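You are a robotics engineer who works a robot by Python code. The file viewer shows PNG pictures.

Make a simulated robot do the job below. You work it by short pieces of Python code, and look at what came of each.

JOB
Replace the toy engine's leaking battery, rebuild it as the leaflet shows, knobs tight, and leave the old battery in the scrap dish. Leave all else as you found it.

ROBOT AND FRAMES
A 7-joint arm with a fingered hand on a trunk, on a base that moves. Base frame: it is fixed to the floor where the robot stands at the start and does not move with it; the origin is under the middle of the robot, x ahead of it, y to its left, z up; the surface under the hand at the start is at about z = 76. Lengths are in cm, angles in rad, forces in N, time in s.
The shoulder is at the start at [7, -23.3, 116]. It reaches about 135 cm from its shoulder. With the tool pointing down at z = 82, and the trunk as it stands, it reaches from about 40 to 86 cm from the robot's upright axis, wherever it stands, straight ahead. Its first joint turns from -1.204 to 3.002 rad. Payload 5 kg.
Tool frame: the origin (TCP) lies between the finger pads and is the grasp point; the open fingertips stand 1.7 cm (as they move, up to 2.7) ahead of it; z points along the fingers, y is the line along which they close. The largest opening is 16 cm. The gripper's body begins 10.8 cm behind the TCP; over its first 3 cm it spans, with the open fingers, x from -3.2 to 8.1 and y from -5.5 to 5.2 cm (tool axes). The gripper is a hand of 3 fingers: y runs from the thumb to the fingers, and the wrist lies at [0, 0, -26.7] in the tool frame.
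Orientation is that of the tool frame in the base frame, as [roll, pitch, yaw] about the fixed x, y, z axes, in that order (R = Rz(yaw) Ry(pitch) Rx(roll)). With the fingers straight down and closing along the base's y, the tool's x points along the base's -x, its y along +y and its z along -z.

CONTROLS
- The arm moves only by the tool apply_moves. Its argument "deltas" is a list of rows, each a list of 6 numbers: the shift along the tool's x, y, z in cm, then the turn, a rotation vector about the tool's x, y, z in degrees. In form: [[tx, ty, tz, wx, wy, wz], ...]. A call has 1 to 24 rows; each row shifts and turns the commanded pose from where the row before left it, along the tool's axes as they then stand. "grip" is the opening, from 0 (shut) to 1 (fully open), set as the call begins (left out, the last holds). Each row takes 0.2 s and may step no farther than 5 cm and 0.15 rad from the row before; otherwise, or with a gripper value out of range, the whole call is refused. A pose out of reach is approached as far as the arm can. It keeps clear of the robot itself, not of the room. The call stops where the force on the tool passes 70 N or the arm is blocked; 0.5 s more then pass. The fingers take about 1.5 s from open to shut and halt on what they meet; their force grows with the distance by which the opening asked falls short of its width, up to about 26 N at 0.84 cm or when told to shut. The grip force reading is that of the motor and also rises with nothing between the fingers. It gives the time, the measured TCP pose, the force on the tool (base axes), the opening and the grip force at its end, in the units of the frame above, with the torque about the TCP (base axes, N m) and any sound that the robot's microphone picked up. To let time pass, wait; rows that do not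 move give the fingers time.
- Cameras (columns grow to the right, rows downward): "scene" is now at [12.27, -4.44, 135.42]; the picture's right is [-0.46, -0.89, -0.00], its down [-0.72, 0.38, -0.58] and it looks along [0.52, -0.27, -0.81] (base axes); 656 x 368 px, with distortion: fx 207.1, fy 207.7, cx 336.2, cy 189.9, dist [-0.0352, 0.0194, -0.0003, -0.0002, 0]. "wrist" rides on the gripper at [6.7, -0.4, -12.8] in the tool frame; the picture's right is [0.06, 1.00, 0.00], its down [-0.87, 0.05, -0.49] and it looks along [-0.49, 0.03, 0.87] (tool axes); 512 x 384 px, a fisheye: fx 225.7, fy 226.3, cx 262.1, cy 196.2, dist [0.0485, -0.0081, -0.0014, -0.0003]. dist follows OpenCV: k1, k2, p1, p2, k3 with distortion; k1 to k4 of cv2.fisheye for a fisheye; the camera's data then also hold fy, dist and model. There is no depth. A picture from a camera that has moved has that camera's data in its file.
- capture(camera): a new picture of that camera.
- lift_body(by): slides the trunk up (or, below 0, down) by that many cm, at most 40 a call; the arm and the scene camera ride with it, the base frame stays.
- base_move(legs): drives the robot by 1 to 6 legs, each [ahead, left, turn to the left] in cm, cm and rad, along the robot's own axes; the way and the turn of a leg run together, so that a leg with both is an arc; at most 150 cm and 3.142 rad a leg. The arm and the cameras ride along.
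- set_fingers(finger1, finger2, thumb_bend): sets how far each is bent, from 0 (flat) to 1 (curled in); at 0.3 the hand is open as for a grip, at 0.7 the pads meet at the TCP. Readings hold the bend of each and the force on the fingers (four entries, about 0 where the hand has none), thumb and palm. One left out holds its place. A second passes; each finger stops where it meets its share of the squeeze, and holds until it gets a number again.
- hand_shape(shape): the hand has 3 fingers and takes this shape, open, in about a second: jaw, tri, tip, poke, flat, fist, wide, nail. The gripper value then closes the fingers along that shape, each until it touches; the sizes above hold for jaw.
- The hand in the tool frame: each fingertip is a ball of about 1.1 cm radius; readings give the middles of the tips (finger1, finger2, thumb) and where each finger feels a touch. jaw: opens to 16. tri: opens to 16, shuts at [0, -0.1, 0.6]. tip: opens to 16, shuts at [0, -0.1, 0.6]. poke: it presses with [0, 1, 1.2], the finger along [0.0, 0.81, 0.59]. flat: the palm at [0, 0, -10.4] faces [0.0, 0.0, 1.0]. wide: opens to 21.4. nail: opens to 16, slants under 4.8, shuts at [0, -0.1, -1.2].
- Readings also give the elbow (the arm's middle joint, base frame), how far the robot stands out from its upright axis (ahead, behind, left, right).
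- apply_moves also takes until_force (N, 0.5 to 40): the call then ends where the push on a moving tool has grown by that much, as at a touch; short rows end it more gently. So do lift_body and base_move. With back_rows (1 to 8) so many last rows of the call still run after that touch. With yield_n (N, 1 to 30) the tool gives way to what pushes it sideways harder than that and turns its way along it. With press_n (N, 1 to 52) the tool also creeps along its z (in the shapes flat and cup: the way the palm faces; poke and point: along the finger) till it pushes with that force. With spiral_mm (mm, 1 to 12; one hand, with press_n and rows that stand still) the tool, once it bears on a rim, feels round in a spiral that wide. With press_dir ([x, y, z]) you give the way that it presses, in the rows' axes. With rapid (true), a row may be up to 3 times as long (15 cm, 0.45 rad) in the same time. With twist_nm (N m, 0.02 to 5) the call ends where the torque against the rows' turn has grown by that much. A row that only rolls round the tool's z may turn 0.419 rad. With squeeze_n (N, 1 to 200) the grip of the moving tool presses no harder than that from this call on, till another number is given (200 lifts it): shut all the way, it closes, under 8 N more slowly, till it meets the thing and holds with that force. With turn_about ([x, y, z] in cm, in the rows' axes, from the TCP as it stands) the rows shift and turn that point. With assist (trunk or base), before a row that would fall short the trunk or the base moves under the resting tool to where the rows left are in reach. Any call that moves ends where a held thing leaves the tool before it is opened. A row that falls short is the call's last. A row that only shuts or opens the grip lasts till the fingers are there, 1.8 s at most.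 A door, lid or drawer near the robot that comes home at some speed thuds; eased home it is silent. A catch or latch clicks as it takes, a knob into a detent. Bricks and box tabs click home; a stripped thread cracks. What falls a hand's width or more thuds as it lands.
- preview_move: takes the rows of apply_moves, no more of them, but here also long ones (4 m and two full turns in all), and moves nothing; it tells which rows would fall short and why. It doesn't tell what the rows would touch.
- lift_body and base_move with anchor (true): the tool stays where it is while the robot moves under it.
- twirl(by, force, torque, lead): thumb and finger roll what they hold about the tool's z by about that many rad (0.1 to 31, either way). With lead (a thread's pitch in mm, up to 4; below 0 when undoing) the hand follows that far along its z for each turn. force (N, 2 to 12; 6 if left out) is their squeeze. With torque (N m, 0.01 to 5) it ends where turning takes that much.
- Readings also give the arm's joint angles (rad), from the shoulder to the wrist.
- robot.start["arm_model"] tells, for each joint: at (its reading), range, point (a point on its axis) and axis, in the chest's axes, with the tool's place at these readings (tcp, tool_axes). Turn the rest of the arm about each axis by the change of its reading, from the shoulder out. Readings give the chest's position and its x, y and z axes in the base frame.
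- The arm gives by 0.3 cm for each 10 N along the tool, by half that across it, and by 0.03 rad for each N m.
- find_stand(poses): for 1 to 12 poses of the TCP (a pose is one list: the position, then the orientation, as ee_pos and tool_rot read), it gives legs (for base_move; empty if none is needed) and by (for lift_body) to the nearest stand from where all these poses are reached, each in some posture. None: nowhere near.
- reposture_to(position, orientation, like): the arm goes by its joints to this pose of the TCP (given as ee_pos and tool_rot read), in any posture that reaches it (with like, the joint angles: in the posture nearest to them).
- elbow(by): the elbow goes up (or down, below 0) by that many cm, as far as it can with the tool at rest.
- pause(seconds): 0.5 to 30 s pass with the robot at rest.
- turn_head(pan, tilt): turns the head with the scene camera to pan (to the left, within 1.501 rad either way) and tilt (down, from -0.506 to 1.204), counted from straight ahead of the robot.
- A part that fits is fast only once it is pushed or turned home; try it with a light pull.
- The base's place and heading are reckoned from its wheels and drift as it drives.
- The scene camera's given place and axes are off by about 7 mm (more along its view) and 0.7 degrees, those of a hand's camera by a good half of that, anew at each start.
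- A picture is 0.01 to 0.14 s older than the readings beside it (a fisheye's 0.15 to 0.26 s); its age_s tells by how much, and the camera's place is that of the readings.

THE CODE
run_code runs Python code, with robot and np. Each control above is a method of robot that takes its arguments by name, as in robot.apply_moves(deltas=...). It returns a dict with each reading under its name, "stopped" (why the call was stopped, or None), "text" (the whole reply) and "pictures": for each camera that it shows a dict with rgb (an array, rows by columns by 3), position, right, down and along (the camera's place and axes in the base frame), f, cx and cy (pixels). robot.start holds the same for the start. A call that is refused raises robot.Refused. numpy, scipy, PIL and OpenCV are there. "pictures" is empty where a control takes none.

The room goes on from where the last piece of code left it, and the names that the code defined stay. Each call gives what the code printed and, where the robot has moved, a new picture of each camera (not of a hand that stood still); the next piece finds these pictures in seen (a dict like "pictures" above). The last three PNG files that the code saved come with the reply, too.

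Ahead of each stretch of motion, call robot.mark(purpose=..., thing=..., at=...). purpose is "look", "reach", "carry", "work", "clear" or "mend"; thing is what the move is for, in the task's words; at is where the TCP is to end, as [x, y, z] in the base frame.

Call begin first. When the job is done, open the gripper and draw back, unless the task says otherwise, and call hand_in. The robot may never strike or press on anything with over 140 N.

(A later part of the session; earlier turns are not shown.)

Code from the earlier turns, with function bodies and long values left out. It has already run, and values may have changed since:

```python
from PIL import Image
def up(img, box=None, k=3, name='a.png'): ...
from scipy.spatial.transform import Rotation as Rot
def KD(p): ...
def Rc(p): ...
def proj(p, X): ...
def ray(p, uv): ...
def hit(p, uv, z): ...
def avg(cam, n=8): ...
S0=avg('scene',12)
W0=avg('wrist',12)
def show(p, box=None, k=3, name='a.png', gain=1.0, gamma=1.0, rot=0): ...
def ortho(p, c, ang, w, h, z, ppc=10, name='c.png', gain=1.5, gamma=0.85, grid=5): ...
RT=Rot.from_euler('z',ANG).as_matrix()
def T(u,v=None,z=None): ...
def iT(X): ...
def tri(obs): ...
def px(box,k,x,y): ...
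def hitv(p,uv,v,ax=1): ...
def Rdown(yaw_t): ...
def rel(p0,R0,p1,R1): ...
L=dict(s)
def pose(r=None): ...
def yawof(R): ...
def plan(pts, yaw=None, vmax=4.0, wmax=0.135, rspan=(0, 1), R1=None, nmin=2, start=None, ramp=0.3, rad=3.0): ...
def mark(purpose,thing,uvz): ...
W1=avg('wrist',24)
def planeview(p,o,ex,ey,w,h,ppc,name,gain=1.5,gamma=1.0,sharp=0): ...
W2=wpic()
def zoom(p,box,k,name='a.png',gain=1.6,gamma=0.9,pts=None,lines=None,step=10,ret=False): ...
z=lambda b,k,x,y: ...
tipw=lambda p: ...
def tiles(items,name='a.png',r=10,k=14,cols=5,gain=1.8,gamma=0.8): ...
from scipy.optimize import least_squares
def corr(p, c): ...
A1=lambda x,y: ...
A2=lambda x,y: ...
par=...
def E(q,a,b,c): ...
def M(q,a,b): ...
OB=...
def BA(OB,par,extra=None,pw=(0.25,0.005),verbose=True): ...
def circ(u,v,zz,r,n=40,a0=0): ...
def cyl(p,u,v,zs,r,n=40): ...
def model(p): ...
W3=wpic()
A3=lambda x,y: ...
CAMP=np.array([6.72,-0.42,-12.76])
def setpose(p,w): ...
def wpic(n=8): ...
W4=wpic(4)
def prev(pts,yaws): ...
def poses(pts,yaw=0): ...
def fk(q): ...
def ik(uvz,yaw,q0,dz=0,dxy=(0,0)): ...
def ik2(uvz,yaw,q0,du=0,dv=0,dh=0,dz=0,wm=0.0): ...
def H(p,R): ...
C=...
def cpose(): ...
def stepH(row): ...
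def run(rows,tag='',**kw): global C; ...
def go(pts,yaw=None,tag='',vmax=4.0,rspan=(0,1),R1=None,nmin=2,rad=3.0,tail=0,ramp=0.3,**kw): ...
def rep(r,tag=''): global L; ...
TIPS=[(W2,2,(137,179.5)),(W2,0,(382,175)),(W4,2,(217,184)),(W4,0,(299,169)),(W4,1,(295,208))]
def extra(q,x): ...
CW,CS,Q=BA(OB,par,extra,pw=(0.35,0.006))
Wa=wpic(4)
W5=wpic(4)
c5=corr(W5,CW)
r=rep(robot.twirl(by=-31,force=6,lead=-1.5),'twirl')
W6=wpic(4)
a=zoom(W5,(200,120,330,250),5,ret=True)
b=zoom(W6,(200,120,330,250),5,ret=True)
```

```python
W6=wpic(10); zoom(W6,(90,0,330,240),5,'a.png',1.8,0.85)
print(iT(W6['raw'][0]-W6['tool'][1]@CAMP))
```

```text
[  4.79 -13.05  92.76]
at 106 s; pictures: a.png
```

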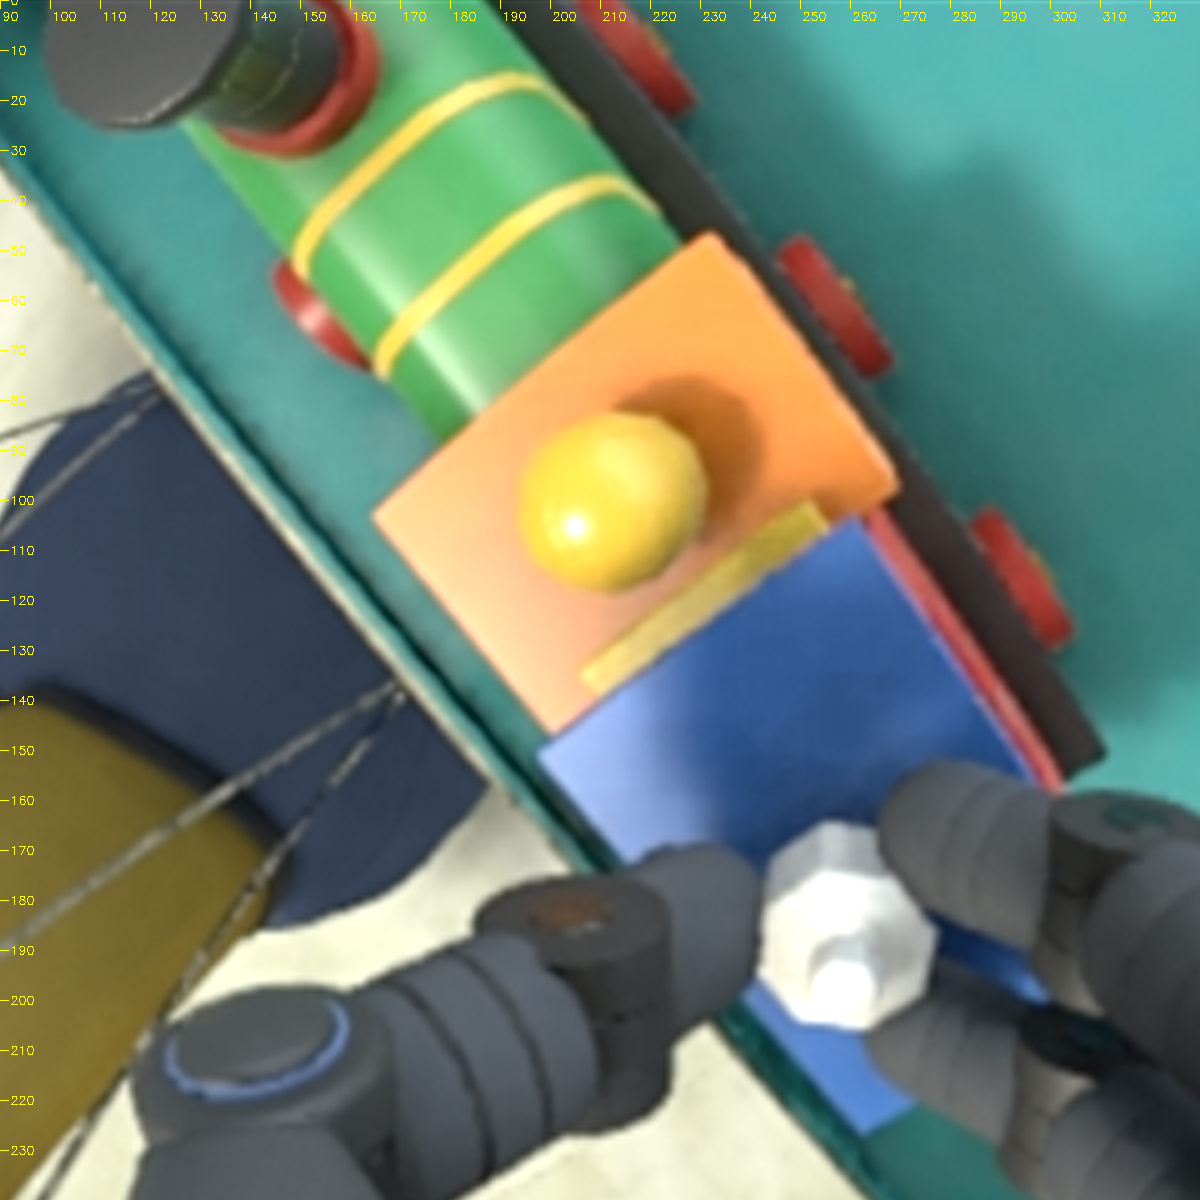

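```python
A6=lambda x,y:z((90,0),5,x,y)
for i,xy in {3:(537,753),2:(862,512),0:(865,1137),7:(372,515),6:(711,229),5:(1108,752)}.items(): OB[i][1].append((W6,A6(*xy)))
def extra(q,x):
    r=[(q['rz']-89.85)/0.1]
    for p,i,uv in TIPS:
        pp=dict(p); pp['position']=p['tool'][0]+p['tool'][1]@CAMP
        e=proj(corr(pp,x[:6]),tipw(p)[i])-uv; r+=[e[0]/6,e[1]/1.5]
    return r
CW,CS,Q=BA(OB,par,extra,pw=(0.35,0.006))
c6=corr(W6,CW)
print('whistle held, top ring',iT(hit(c6,A6(846,948),92.5)))
print('dome',iT(hit(c6,A6(613,503),88.4)))
print('tank rear far',iT(hit(c6,A6(893,470),Q['tz'])), 'visor',iT(hit(c6,[A6(580,675),A6(810,502)],88.3)))
```

```text
wrist [ 0.16 -0.11 -0.54] [-0.38  0.04 -0.46] sd [0.03 0.05 0.09] [0.11 0.09 0.06]
scene [-0.11 -0.29  0.43] [-0.37 -0.43 -0.25]
{'eu': (4.893, 0.02), 'ev': (-12.899, 0.01), 'ea': (0.01, 0.0), 'rl': (4.339, 0.02), 'rw': (2.969, 0.02), 'rz': (89.796, 0.08), 'cu': (4.377, 0.03), 'cw': (4.124, 0.03), 'cz': (80.207, 0.14), 'tu': (-9.227, 0.05), 'tw': (3.685, 0.02), 'tz': (87.17, 0.1), 'chu': (-16.464, 0.13), 'chz': (91.327, 0.15), 'mL': (-40.357, 0.28), 'mR': (34.967, 0.1), 'mF': (-22.975, 0.13), 'mB': (23.12, 0.12), 'mz': (76.81, 0.2), 'ma': (0.01, 0.0), 'lRu': (36.734, 0.13), 'lRv': (25.463, 0.27), 'lRz': (75.63, 0.5), 'lLu': (-5.0, 30.0), 'lLv': (25.0, 30.0), 'wz': (91.438, 0.1)}
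[[-0.5, 0.5], [0.1, 0.2], [0.6, 0.0], [0.2, -0.5], [0.2, -0.7], [-0.1, -1.0], [0.3, -0.9], [0.1, 0.7], [-0.5, -0.2], [-0.7, 0.5], [-0.2, -0.2], [-0.3, -0.2], [-0.4, -0.4], [0.0, -0.3], [-0.3, 0.3], [-0.3, 0.2], [-1.5, 1.1], [-0.4, 0.0], [0.1, -0.1], [-0.3, -0.1], [0.4, 0.6], [0.3, -0.0], [-0.3, 0.2], [-0.1, 0.7], [0.7, 0.4], [0.1, 0.1], [0.2, -0.3], [0.0, -0.2], [0.3, 0.0], [0.6, -0.6], [0.8, -0.6], [-0.3, -0.1], [0.1, -0.3], [0.4, 0.1], [0.3, 0.6], [0.4, -0.3], [0.4, -0.2], [-0.3, -0.2], [-0.3, -0.0], [0.6, 0.2], [0.2, 0.8], [0.2, -0.1], [0.1, -0.1], [-0.8, 0.0], [0.0, 0.2], [-0.1, 0.5], [0.2, -0.6], [0.3, 0.4], [0.0, 0.0], [0.1, -0.3], [-0.1, -0.1], [-0.2, 0.3], [-0.2, 0.3], [-0.3, -0.3], [-0.2, 0.5], [0.3, -0.5], [-1.0, -0.3], [0.1, -0.2], [0.1, 0.4], [-0.2, 0.3]]
whistle held, top ring [  4.87 -13.07  92.5 ]
dome [ -1.72 -12.94  88.4 ]
tank rear far [ 0.45 -9.24 87.17] visor [[  0.12 -15.14  88.3 ]
 [  0.07 -10.51  88.3 ]]
at 106 s; pictures: none, as the robot has not moved
```

```python
BIAS=np.array([0.03,-0.12,0.12])
def sync(W=None,keep_tilt=True):
    global C
    p,R=pose(); p=iT(p)
    if W is not None: p=0.6*p+0.4*iT(W['raw'][0]-R@CAMP)
    Rn=Rot.from_euler('z',yawof(R)-yawof(C[:3,:3])).as_matrix()@C[:3,:3] if keep_tilt else R
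    C=H(T(p-BIAS),Rn); print('sync',p-BIAS,yawof(Rn))
def here(): return iT(C[:3,3])
sync(W6); PARK={}; HOME={}
HOME['whistle_off']=here()
h=here()
mark('carry','whistle knob to the mat',(21,-5,78.3))
go([(h[0],h[1],97.5),(21,-5,93),(21,-5,79.6)],yaw=0.35,tag='carry',rspan=(0.05,0.95),rad=[2.8,9],ramp=0.15)
go([(21,-5,77.6)],tag='set',vmax=0.3,ramp=0.01,until_force=3)
W7=wpic(4); show(W7,(150,90,380,290),4,'a.png',1.8,0.85)
```

```text
sync [  4.78 -12.87  92.63] 2.4665926535897933
carry t 110.7 uvz [21.03 -5.25 79.56] yaw 0.355 tilt [-0.009, -0.014] F [ 0.4 -0.1  0.1] tq [0.02, -0.01, 0.01] gap 1.28 gf 25.8
    finger forces: [13.7, 11.3, 0.0, 0.0, 22.2, 0.1]
    fingertips: [[1.53, 1.29, 0.63], [-1.55, 1.3, 0.62], [0.04, -1.95, 0.39]]
    touch: [[1.07, 0.67, 0.62], [-0.87, 0.79, 0.52], [-0.12, -1.11, 0.4]]
    cmd [21.  -5.  79.6] yaw 0.350 err [ 0.03 -0.25 -0.04] q [0.017, 1.885, -0.295, 2.22, -1.166, 0.096, -0.942]
set t 112.5 uvz [21.07 -5.34 78.46] yaw 0.355 tilt [-0.007, -0.012] F [ 0.8 -0.1  1.4] tq [-0.02, -0.03, -0.01] gap 1.3 gf 26.2
    finger forces: [15.2, 11.7, 0.0, 0.0, 24.2, 0.1]
    fingertips: [[1.53, 1.29, 0.63], [-1.55, 1.3, 0.62], [0.04, -1.95, 0.39]]
    touch: [[1.03, 0.7, 0.55], [-0.89, 0.84, 0.47], [0.02, -1.1, 0.56]]
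    stopped in row 6: the force on the tool changed by as much as was asked; the commanded pose now lies on the row's line, as far along as the tool got
    cmd [21.   -5.   78.46] yaw 0.350 err [ 0.07 -0.34  0.  ] q [0.003, 1.869, -0.297, 2.217, -1.162, 0.075, -0.946]
at 112 s; pictures: scene, wrist, a.png
```

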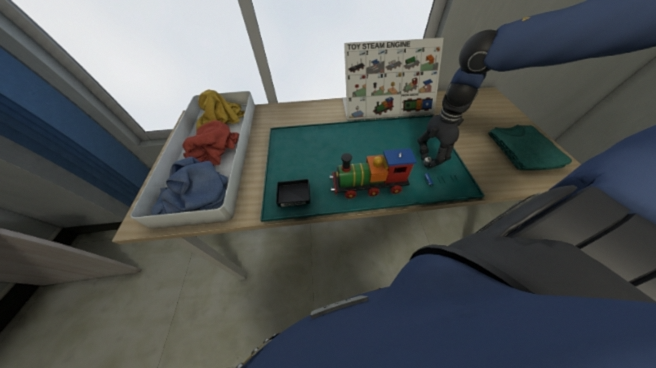

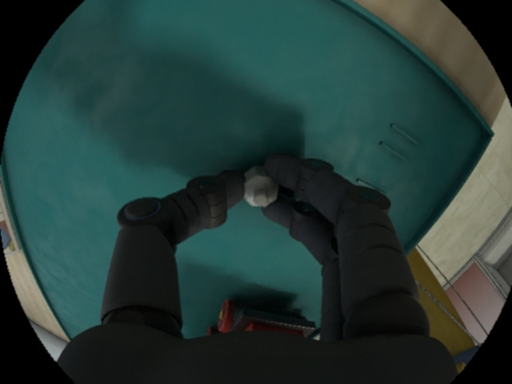

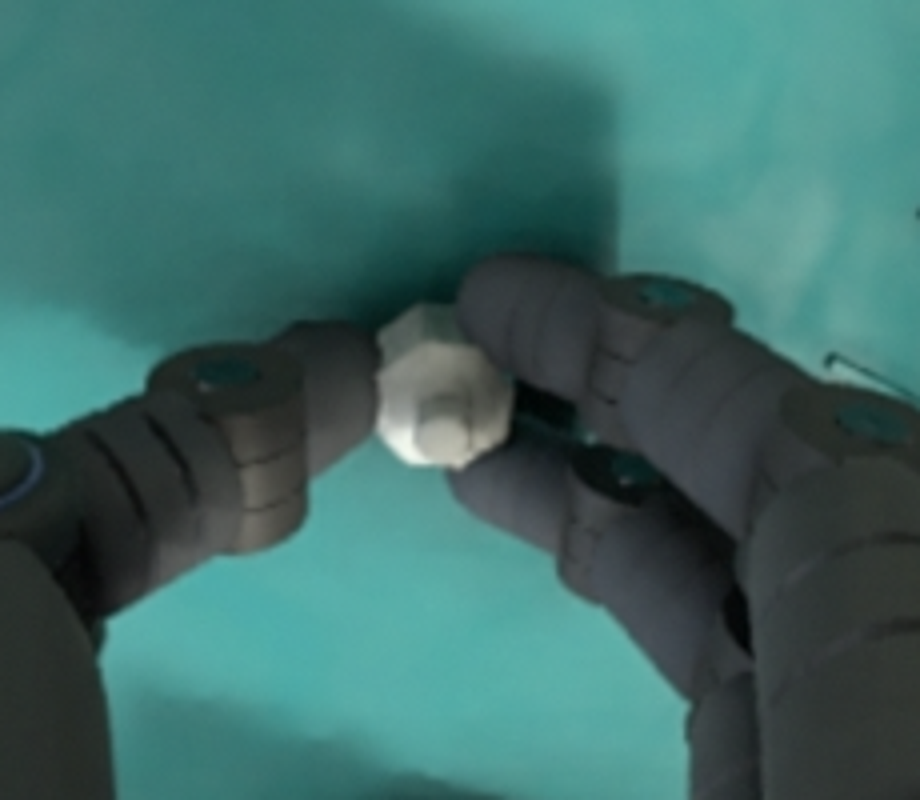

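```python
W7=wpic(12); c7=corr(W7,CW); c0,c1,c2,cs=corr(W0,CW),corr(W1,CW),corr(W2,CW),corr(S0,CS)
zoom(W7,(345,105,445,205),11,'a.png',2.6,0.8)
def boxl(p,u0,u1,v0,v1,z0,z1):
    ls=[]
    def seg(a,b): ls.append(proj(p,T(np.linspace(a,b,8))))
    cs_=[(u0,v0),(u1,v0),(u1,v1),(u0,v1)]
    for i in range(4):
        a,b=cs_[i],cs_[(i+1)%4]
        seg((*a,z0),(*b,z0)); seg((*a,z1),(*b,z1)); seg((*a,z0),(*a,z1))
    return ls
a=zoom(W0,(440,30,512,120),9,gain=2.2,ret=True); b=zoom(W0,(440,30,512,120),9,gain=2.2,ret=True,lines=boxl(c0,0.55,9.23,-15.87,-9.93,89.3,89.8)+boxl(c0,0.95,8.6,-15.7,-10.1,80.2,89.3))
Image.fromarray(np.hstack([a,b])).save('b.png')
S1=avg('scene',10); zoom(S1,(375,135,470,200),14,'c.png',2.0,0.8)
```

```text
at 112 s; pictures: a.png, b.png, c.png
```

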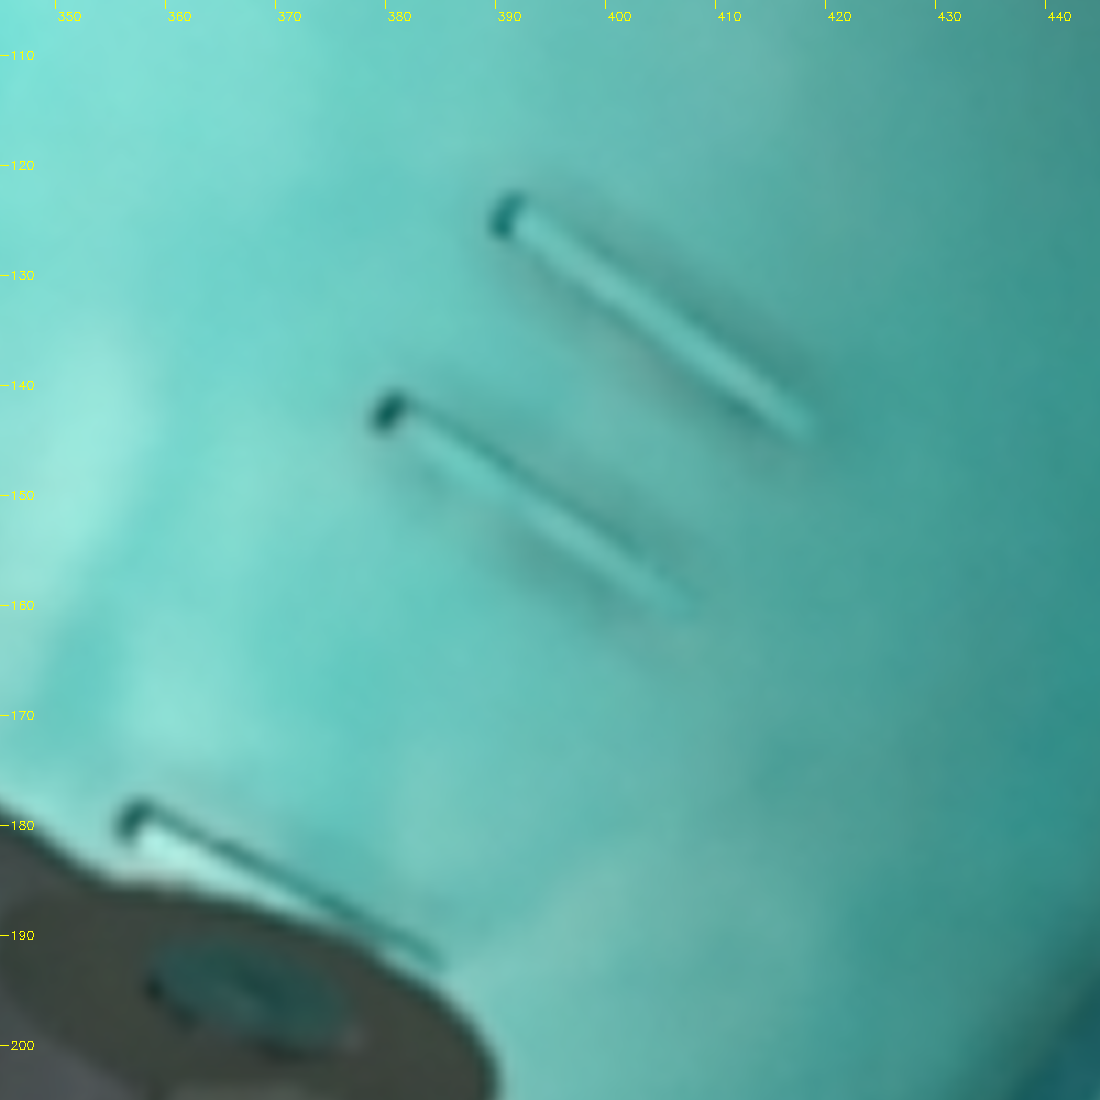

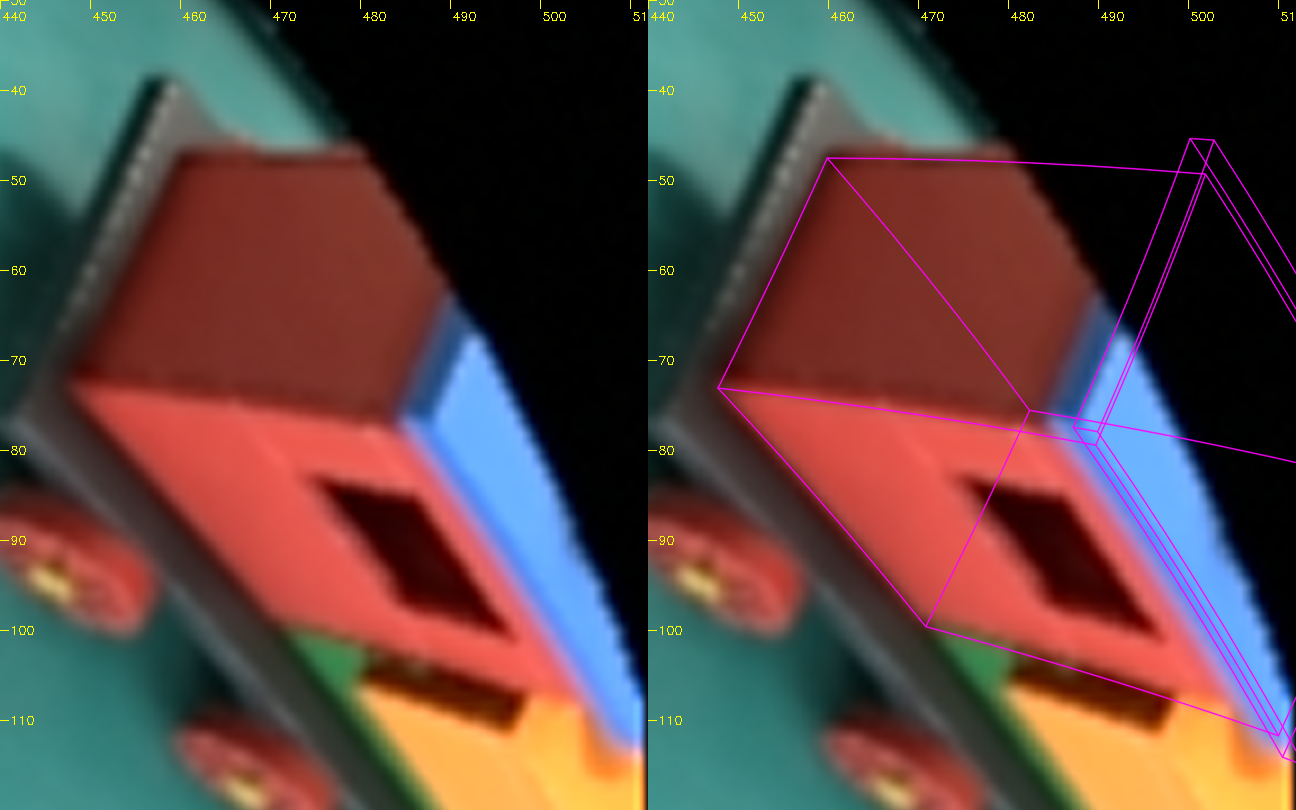

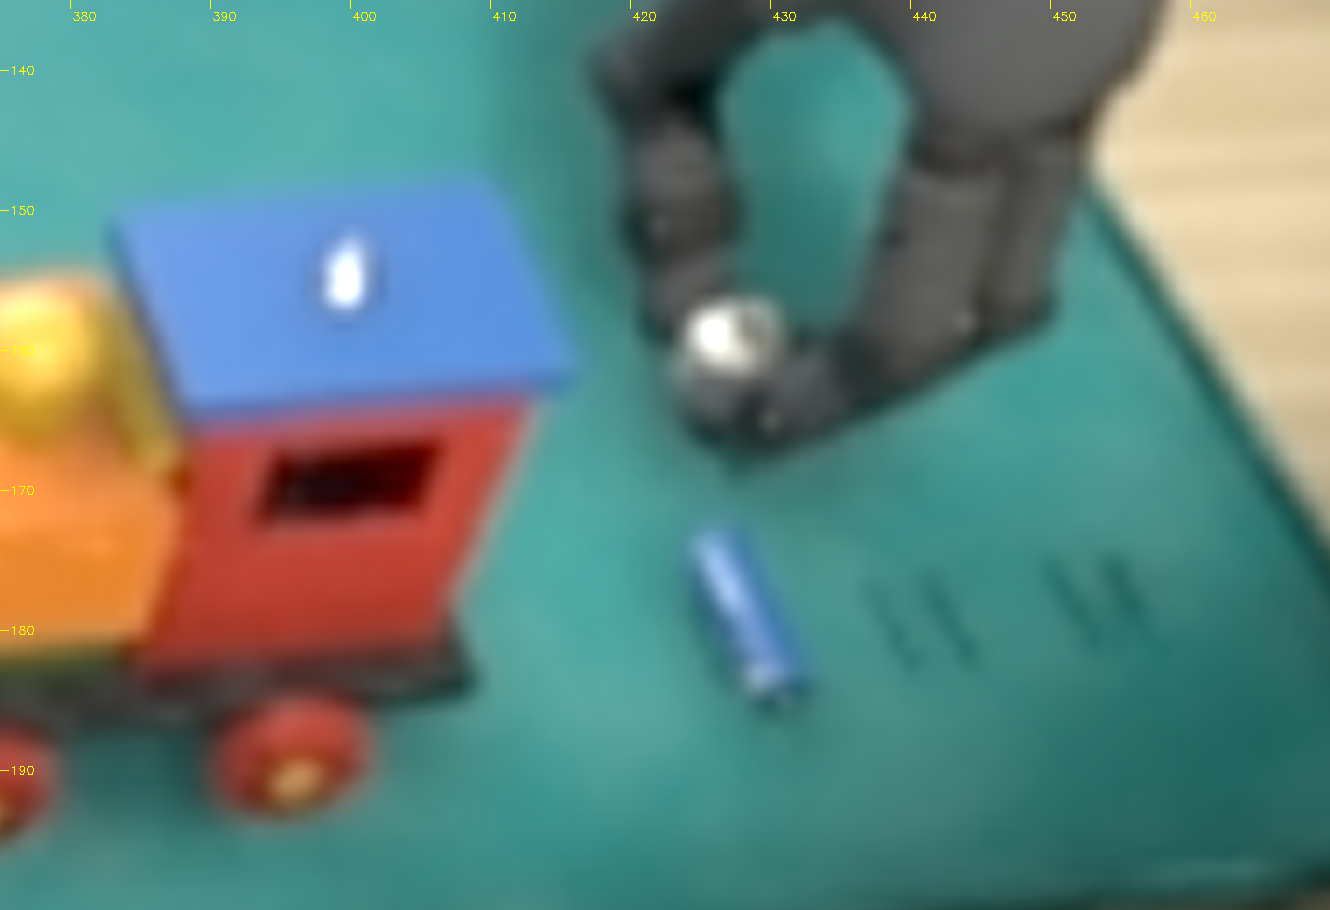

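```python
print(iT(hit(c7,[(391,124),(418.5,144),(380.5,142),(408,160),(357.5,180),(385,195)],76.9)))
ims=[ortho(corr(p,CW),(0,20),-np.pi/2,160,140,0,4,None,1.8,0.8,20) for p in (W1,W2,W6,W7)]
Image.fromarray(np.vstack([np.hstack(ims[:2]),np.hstack(ims[2:])])).save('a.png')
```

```text
[[ 29.   -11.93  76.9 ]
 [ 29.04 -15.1   76.9 ]
 [ 27.48 -11.95  76.9 ]
 [ 27.52 -15.08  76.9 ]
 [ 24.13 -12.06  76.9 ]
 [ 24.1  -15.19  76.9 ]]
at 112 s; pictures: a.png
```

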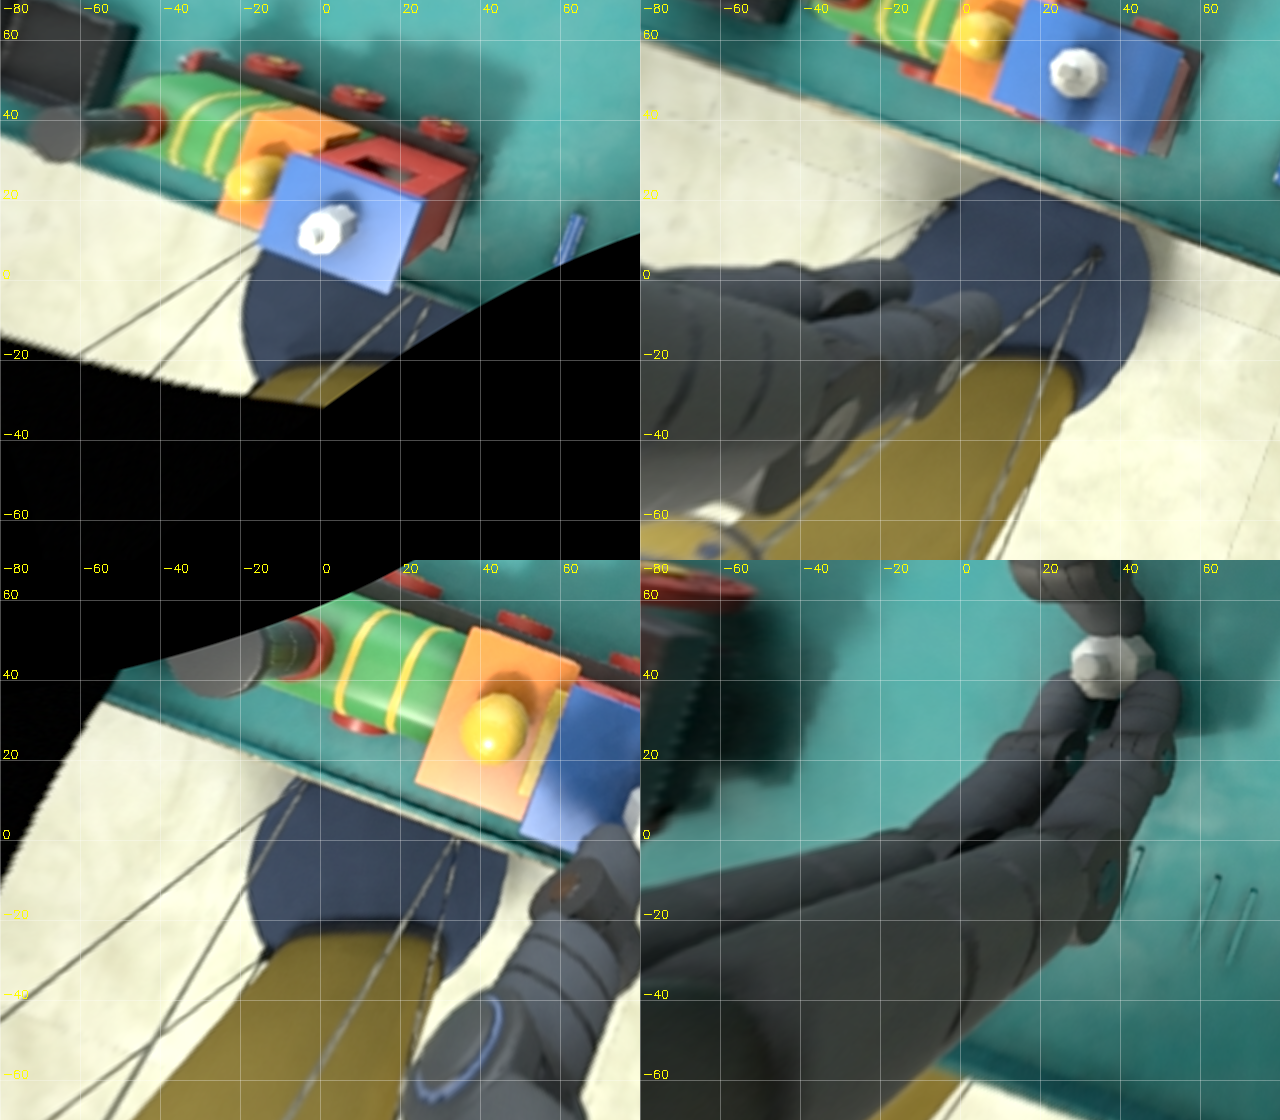

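```python
BIAS=np.zeros(3)
def meas():
    p,R=pose(); pic=L.get('pictures',{}).get('wrist')
    if pic is not None: p=0.6*p+0.4*(pic['position']-R@CAMP)
    return p,R
def upd(k=0.5,kr=0.35):
    global C
    p,R=meas(); rv=Rot.from_matrix(C[:3,:3].T@R).as_rotvec()
    C=H(C[:3,3]+k*(p-C[:3,3]),C[:3,:3]@Rot.from_rotvec(rv*kr).as_matrix())
upd(0.9,0.9)
PARK['whistle']=(here(),yawof(C[:3,:3]))
mark('clear','whistle knob',(21,-5.2,96))
run([[0]*6],'open',grip=0.22,squeeze_n=10)
h=here()
go([(h[0],h[1],82)],tag='up',vmax=2,ramp=0.4)
W8=wpic(4)
mark('reach','cab roof',(4.9,-12.9,90))
go([(21,-5.2,96)],yaw=0.01,tag='up',grip=0.53,vmax=3)
d=RT@np.array([-16.1,-7.7,0]); print(d)
rep(robot.base_move(legs=[[float(d[0]),float(d[1]),0.0]]),'base'); print(L['robot x, y, heading'],L['joint angles'])
W9=wpic(); c9=corr(W9,CW)
zoom(W9,(170,70,360,300),5,'a.png',lines=boxl(c9,0.55,9.23,-15.87,-9.93,89.2,89.8))
show(W8,(150,90,380,290),4,'b.png',1.8,0.85)
```

```text
open t 114.0 uvz [21.05 -5.33 78.45] yaw 0.357 tilt [-0.007, -0.012] F [-0.6  0.2  0. ] tq [-0.01, 0.01, 0.0] gap 3.52 gf 0.1
    mean force: [-0.18, -0.11, 1.37]
    finger forces: [0.0, 0.1, 0.1, 0.1, 0.1, 0.0]
    fingertips: [[1.5, 2.67, 0.51], [-1.5, 2.45, 0.44], [-0.03, -2.75, 0.36]]
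    cmd [21.06 -5.31 78.46] yaw 0.354 err [-0.01 -0.02 -0.01] q [0.003, 1.869, -0.298, 2.218, -1.161, 0.075, -0.946]
up t 114.9 uvz [21.   -5.37 81.89] yaw 0.355 tilt [-0.007, -0.012] F [1.1 0.6 0.5] tq [0.02, 0.03, 0.0] gap 3.54 gf 0.0
    finger forces: [0.0, 0.0, 0.0, 0.0, 0.0, 0.1]
    fingertips: [[1.48, 2.79, 0.69], [-1.44, 2.81, 0.56], [-0.03, -2.98, 0.55]]
    cmd [21.06 -5.31 82.  ] yaw 0.354 err [-0.06 -0.06 -0.11] q [0.051, 1.913, -0.295, 2.232, -1.175, 0.134, -0.934]
up t 116.5 uvz [20.87 -4.95 95.84] yaw 0.007 tilt [0.003, 0.004] F [-0.6 -0.2 -0.7] tq [0.01, 0.01, 0.01] gap 8.41 gf 0.0
    finger forces: [0.1, 0.0, 0.1, 0.0, 0.0, 0.1]
    fingertips: [[1.51, 5.32, 0.57], [-1.53, 5.3, 0.6], [-0.03, -5.41, 0.52]]
    cmd [21.  -5.2 96. ] yaw 0.010 err [-0.13  0.25 -0.16] q [0.159, 2.112, -0.22, 2.236, -1.199, 0.38, -0.579]
[-1.47 17.79  0.  ]
base t 118.4 uvz [  4.4  -12.89  95.81] yaw 0.007 tilt [0.004, 0.004] F [-0.2 -0.9  0.5] tq [-0.03, 0.02, 0.0] gap 8.41 gf 0.0
    finger forces: [0.0, 0.1, 0.0, 0.0, 0.0, 0.0]
    fingertips: [[1.51, 5.32, 0.57], [-1.53, 5.3, 0.6], [-0.03, -5.41, 0.52]]
[-1.03, 18.14, -0.002] [0.161, 2.112, -0.22, 2.238, -1.199, 0.38, -0.578]
at 118 s; pictures: scene, wrist, a.png, b.png
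```

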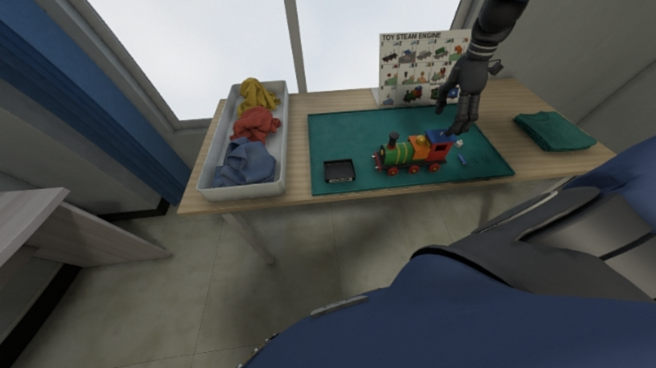

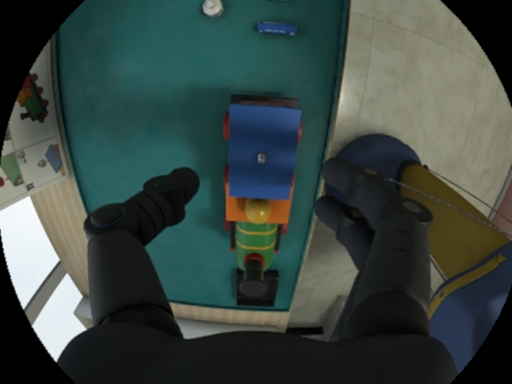

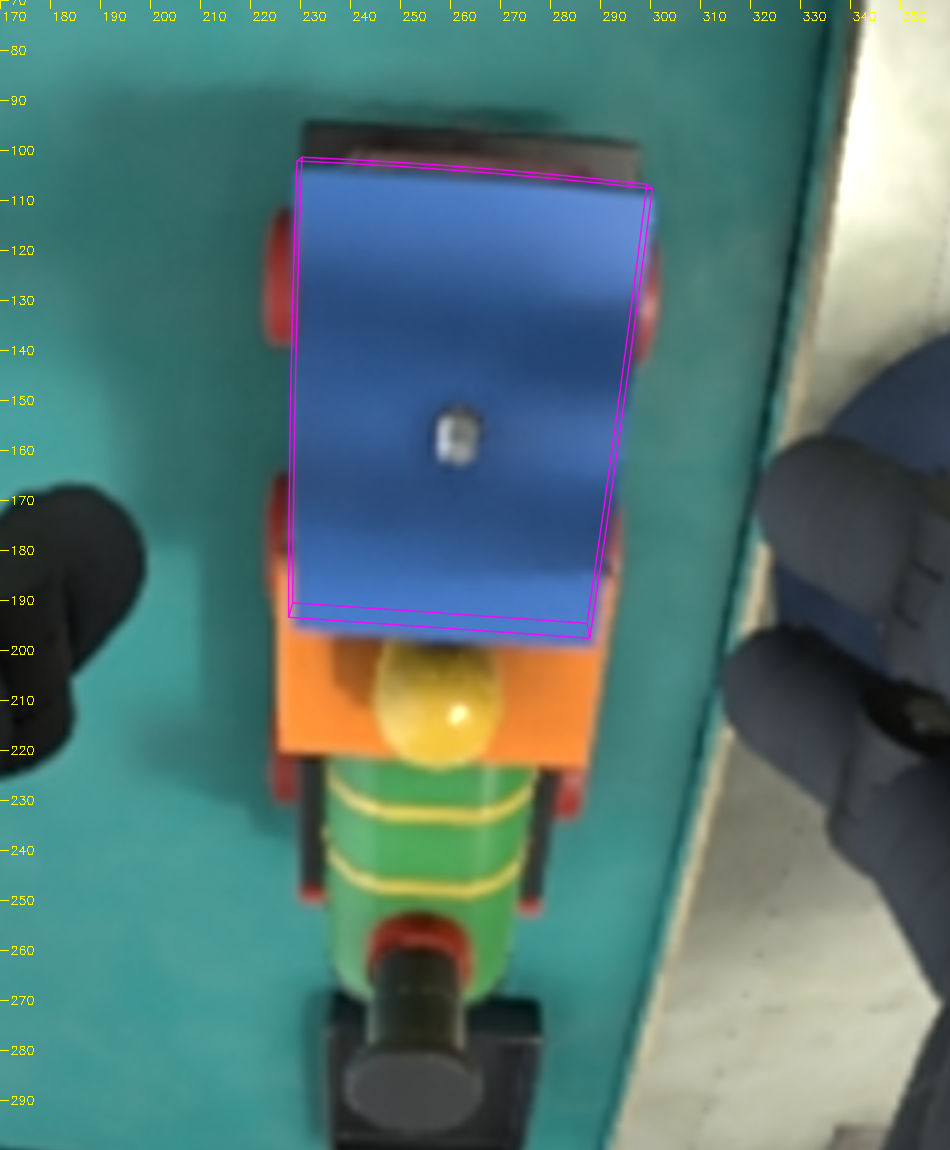

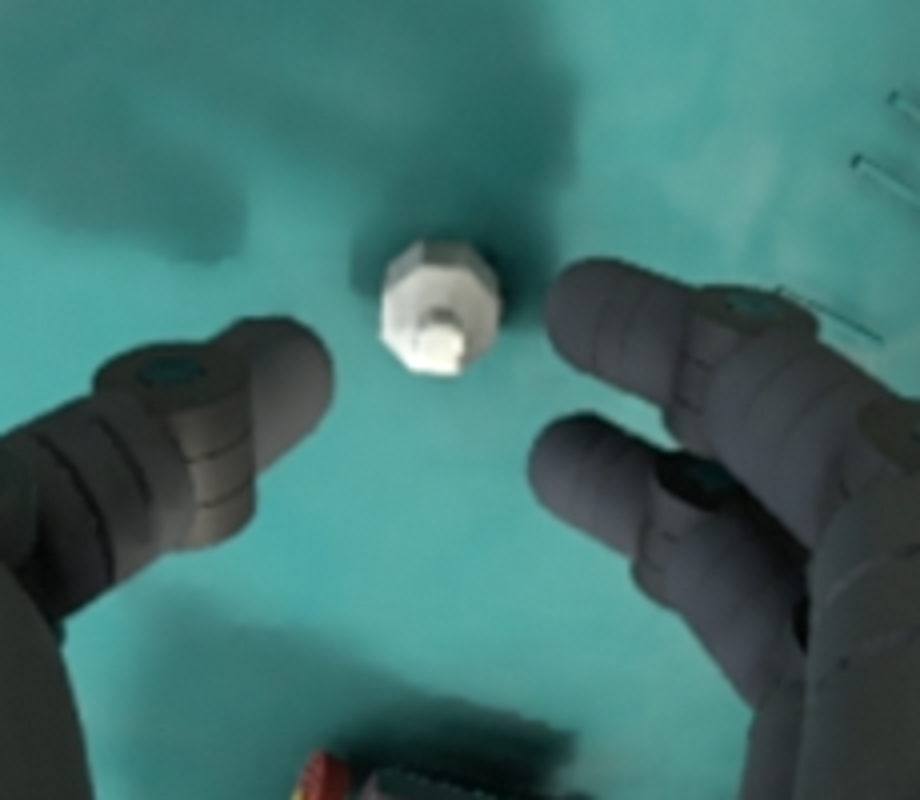

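```python
def fitengine(p,picks,q=None,free=('eu','ev','ea')):
    q=dict(q or Q); c=corr(p,CW)
    def res(x):
        for k,v in zip(free,x): q[k]=v
        return np.concatenate([proj(c,(OB[i][0] if isinstance(i,int) else i)(q))-uv for i,uv in picks])
    o=least_squares(res,[q[k] for k in free]); res(o.x); print({k:round(q[k],3) for k in free},np.round(o.fun,1)); return q
A9=lambda x,y:z((170,70),5,x,y)
Q9=fitengine(W9,[(i,A9(*xy)) for i,xy in {1:(299,166),0:(655,196),2:(293,628),3:(594,647),5:(302,119),4:(641,144),6:(277,752),7:(587,767),8:(413,1091)}.items()])
zoom(W9,(240,135,285,180),20,'a.png',lines=cyl(c9,Q9['eu'],Q9['ev'],[89.8,91.0],0.35))
print(iT(meas()[0]))
```

```text
{'eu': np.float64(4.736), 'ev': np.float64(-12.968), 'ea': np.float64(0.006)} [-0.1  1.  -0.4  0.1 -0.  -0.7 -0.2 -0.6  1.   0.8 -0.3  0.6  0.5 -1.
 -0.2 -0.3 -0.  -0.9]
[  4.4  -12.89  95.81]
at 118 s; pictures: a.png
```

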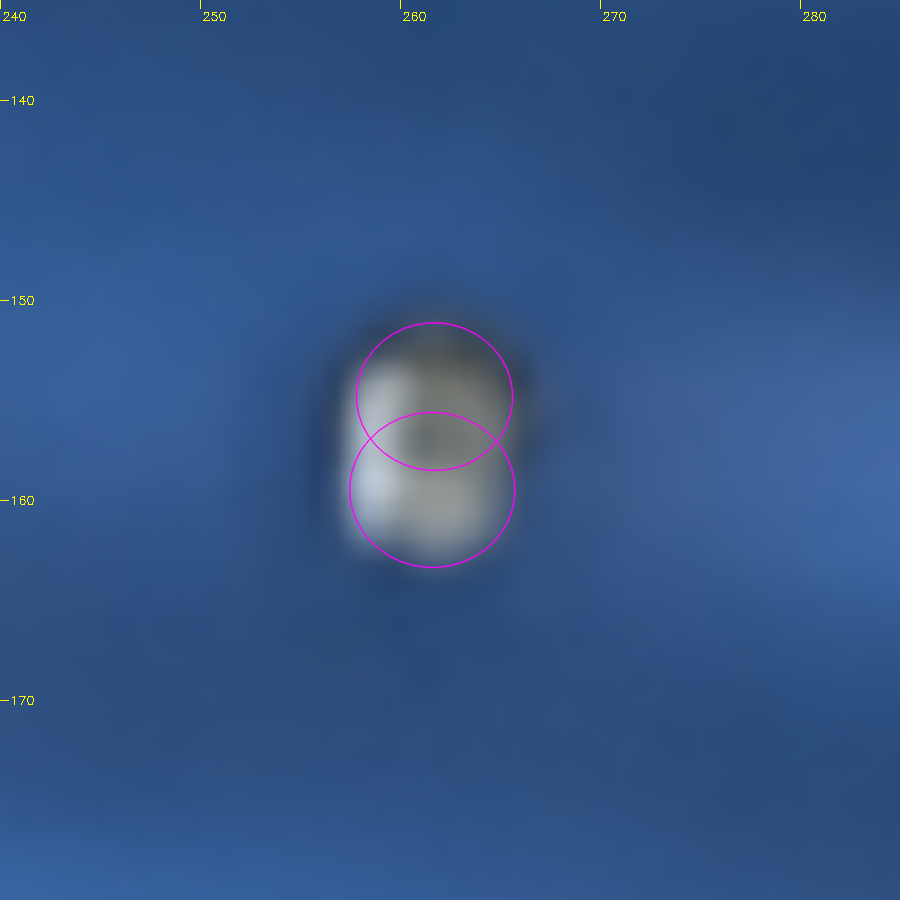

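```python
Q=Q9; EA=0.007
ROD={'rear':np.array([4.74,-12.97])}
upd(1.0,0.6)
go([(4.74,-12.97,92.5),(4.74,-12.97,90.55)],yaw=EA,tag='down',vmax=1.5,rad=1,grip=0.47); upd()
run([[0]*6],'grip',grip=0.0,squeeze_n=8)
Wroof=wpic(); c=corr(Wroof,CW)
zoom(Wroof,(170,70,360,300),5,'a.png',lines=boxl(c,0.40,9.08,-15.94,-10.0,89.2,89.8)+cyl(c,*ROD['rear'],[89.8,91.0],0.35))
```

```text
down t 119.8 uvz [  4.75 -12.87  90.49] yaw 0.007 tilt [0.003, 0.004] F [-0.7  1.  -1.4] tq [-0.06, 0.0, 0.01] gap 7.42 gf 0.0
    finger forces: [0.0, 0.0, 0.1, 0.0, 0.0, 0.1]
    fingertips: [[1.45, 4.69, 0.55], [-1.49, 4.77, 0.62], [0.04, -4.9, 0.48]]
    cmd [  4.74 -12.97  90.55] yaw 0.007 err [ 0.01  0.1  -0.06] q [0.126, 2.051, -0.265, 2.248, -1.173, 0.283, -0.574]
grip t 121.3 uvz [  4.75 -12.85  90.48] yaw 0.007 tilt [0.003, 0.004] F [-0.1 -0.1 -1.1] tq [-0.02, 0.0, -0.01] gap 5.61 gf 8.0
    mean force: [0.1, 0.17, -0.23]
    finger forces: [3.5, 3.1, 0.0, 0.0, 6.6, 0.1]
    fingertips: [[1.49, 3.84, 0.55], [-1.46, 3.85, 0.57], [0.0, -3.87, 0.52]]
    touch: [[1.57, 2.98, 0.61], [-1.55, 3.02, 0.63], [0.03, -2.99, 0.56]]
    cmd [  4.75 -12.92  90.52] yaw 0.007 err [ 0.01  0.07 -0.04] q [0.126, 2.051, -0.265, 2.248, -1.173, 0.283, -0.574]
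at 121 s; pictures: scene, wrist, a.png
```

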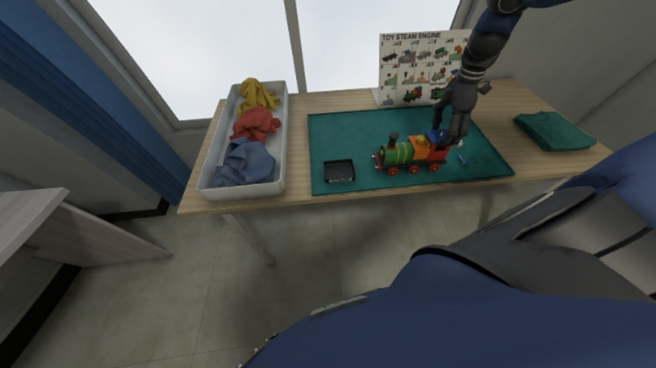

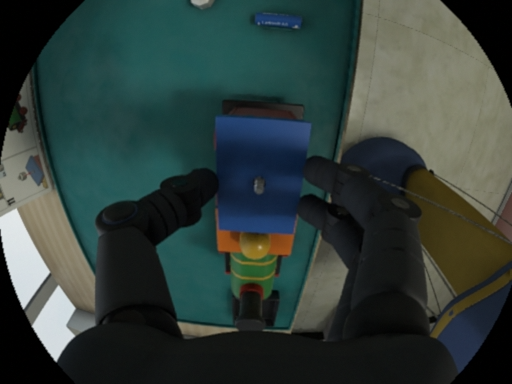

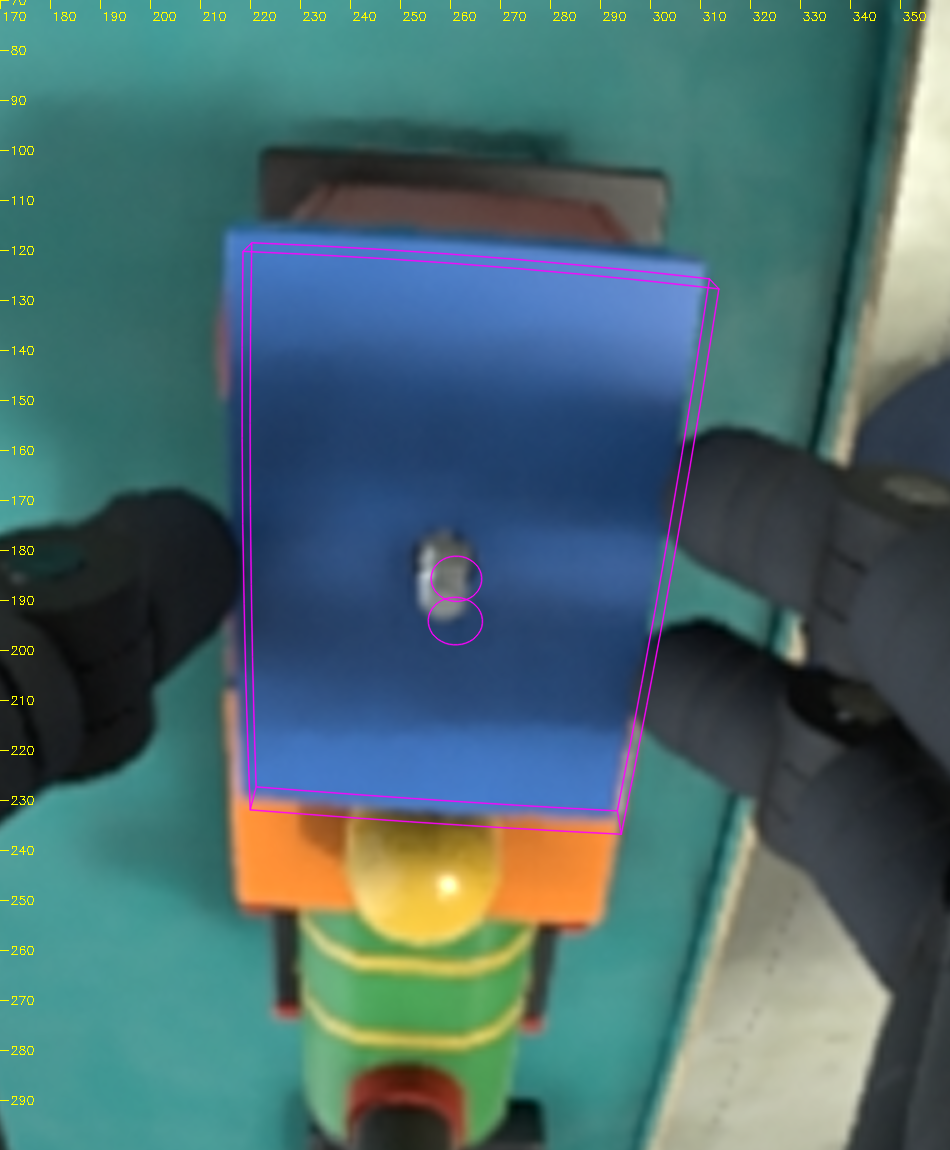

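```python
HOME['roof']=C.copy(); h=here()
mark('carry','cab roof to the mat',(28,-13.5,78.5))
go([(h[0],h[1],92.6)],tag='lift',vmax=0.8,ramp=0.4)
Wroof2=wpic(4)
print(L['finger forces'],L['touch'])
show(Wroof2,(170,70,360,300),4,'a.png',1.7,0.85)
```

```text
lift t 122.4 uvz [  4.7  -12.98  92.55] yaw 0.007 tilt [0.003, 0.004] F [ 0.2 -0.2 -0.8] tq [-0.01, 0.02, 0.02] gap 5.56 gf 7.8
    finger forces: [3.6, 3.2, 0.0, 0.1, 6.9, 0.0]
    fingertips: [[1.49, 3.84, 0.55], [-1.46, 3.85, 0.57], [0.0, -3.87, 0.52]]
    touch: [[1.57, 3.04, 0.55], [-1.48, 3.02, 0.53], [-0.03, -3.09, 0.59]]
    cmd [  4.75 -12.92  92.6 ] yaw 0.007 err [-0.04 -0.05 -0.05] q [0.143, 2.075, -0.25, 2.246, -1.185, 0.323, -0.574]
[3.6, 3.2, 0.0, 0.1, 6.9, 0.0] [[1.57, 3.04, 0.55], [-1.48, 3.02, 0.53], [-0.03, -3.09, 0.59]]
at 122 s; pictures: scene, wrist, a.png
```

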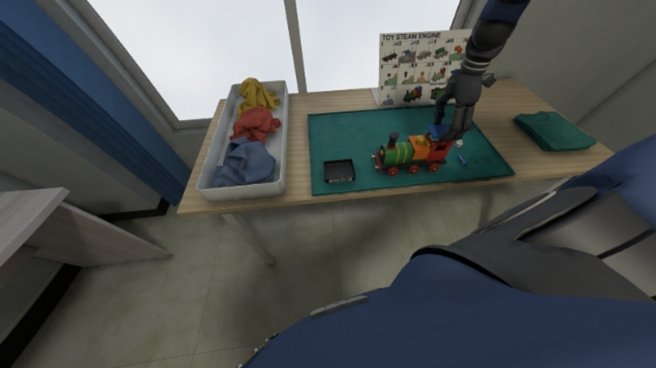

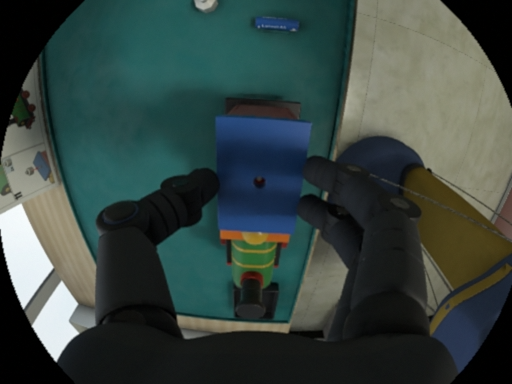

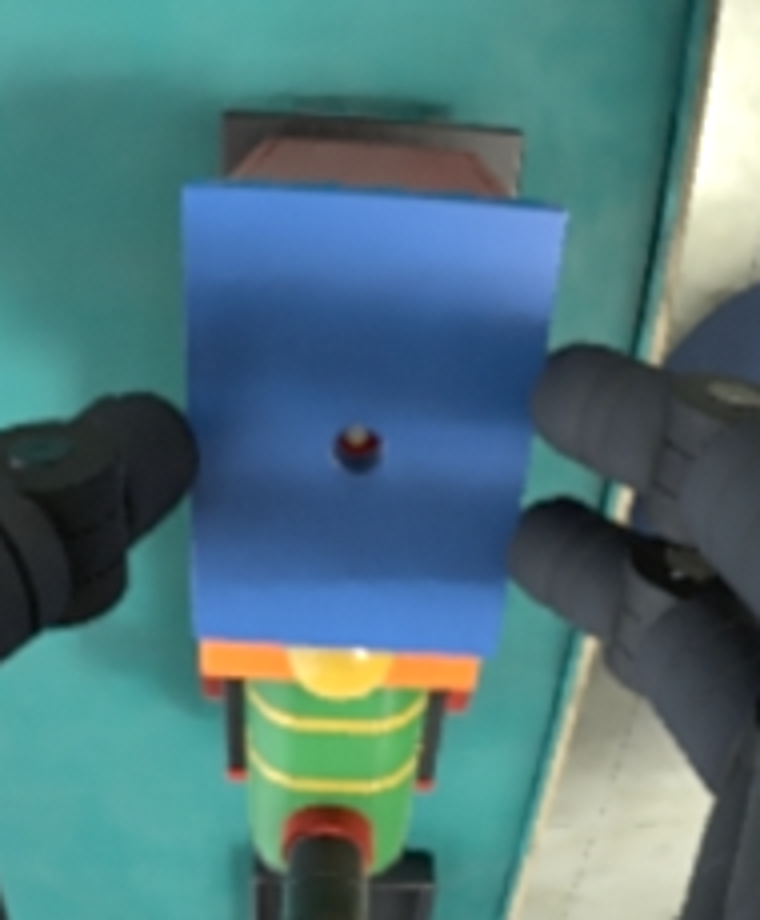

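```python
go([(5.2,-12.95,94.2),(28,-13.5,92),(28,-13.5,79.4)],tag='carry',rad=[1.2,9],vmax=3.5); upd()
go([(28,-13.5,77.8)],tag='set',vmax=0.25,ramp=0.01,until_force=3)
Wp=wpic(4); show(Wp,(150,70,380,330),4,'a.png',1.9,0.85)
```

```text
carry t 125.5 uvz [ 27.86 -13.5   79.15] yaw 0.007 tilt [0.003, 0.004] F [-0.9 -0.8 -0.2] tq [0.01, 0.05, 0.0] gap 5.53 gf 7.7
    finger forces: [3.7, 3.2, 0.1, 0.0, 6.9, 0.0]
    fingertips: [[1.49, 3.84, 0.55], [-1.46, 3.85, 0.57], [0.0, -3.87, 0.52]]
    touch: [[1.47, 2.98, 0.59], [-1.51, 2.96, 0.65], [0.02, -2.98, 0.64]]
    cmd [ 28.  -13.5  79.4] yaw 0.007 err [-0.14 -0.   -0.25] q [0.384, 2.046, -0.913, 1.955, -0.965, 0.227, -1.058]
set t 126.9 uvz [ 28.07 -13.43  78.64] yaw 0.007 tilt [0.003, 0.004] F [-0.4  0.   0. ] tq [0.01, -0.03, 0.05] gap 5.57 gf 8.1
    finger forces: [4.2, 3.8, 0.1, 0.0, 7.9, 0.1]
    fingertips: [[1.49, 3.84, 0.55], [-1.46, 3.85, 0.57], [0.0, -3.87, 0.52]]
    touch: [[1.54, 3.03, 0.56], [-1.48, 2.96, 0.59], [-0.04, -3.02, 0.63]]
    stopped in row 5: the force on the tool changed by as much as was asked; the commanded pose now lies on the row's line, as far along as the tool got
    cmd [ 27.96 -13.5   78.64] yaw 0.007 err [0.11 0.07 0.  ] q [0.382, 2.04, -0.923, 1.95, -0.956, 0.22, -1.059]
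at 127 s; pictures: scene, wrist, a.png
```

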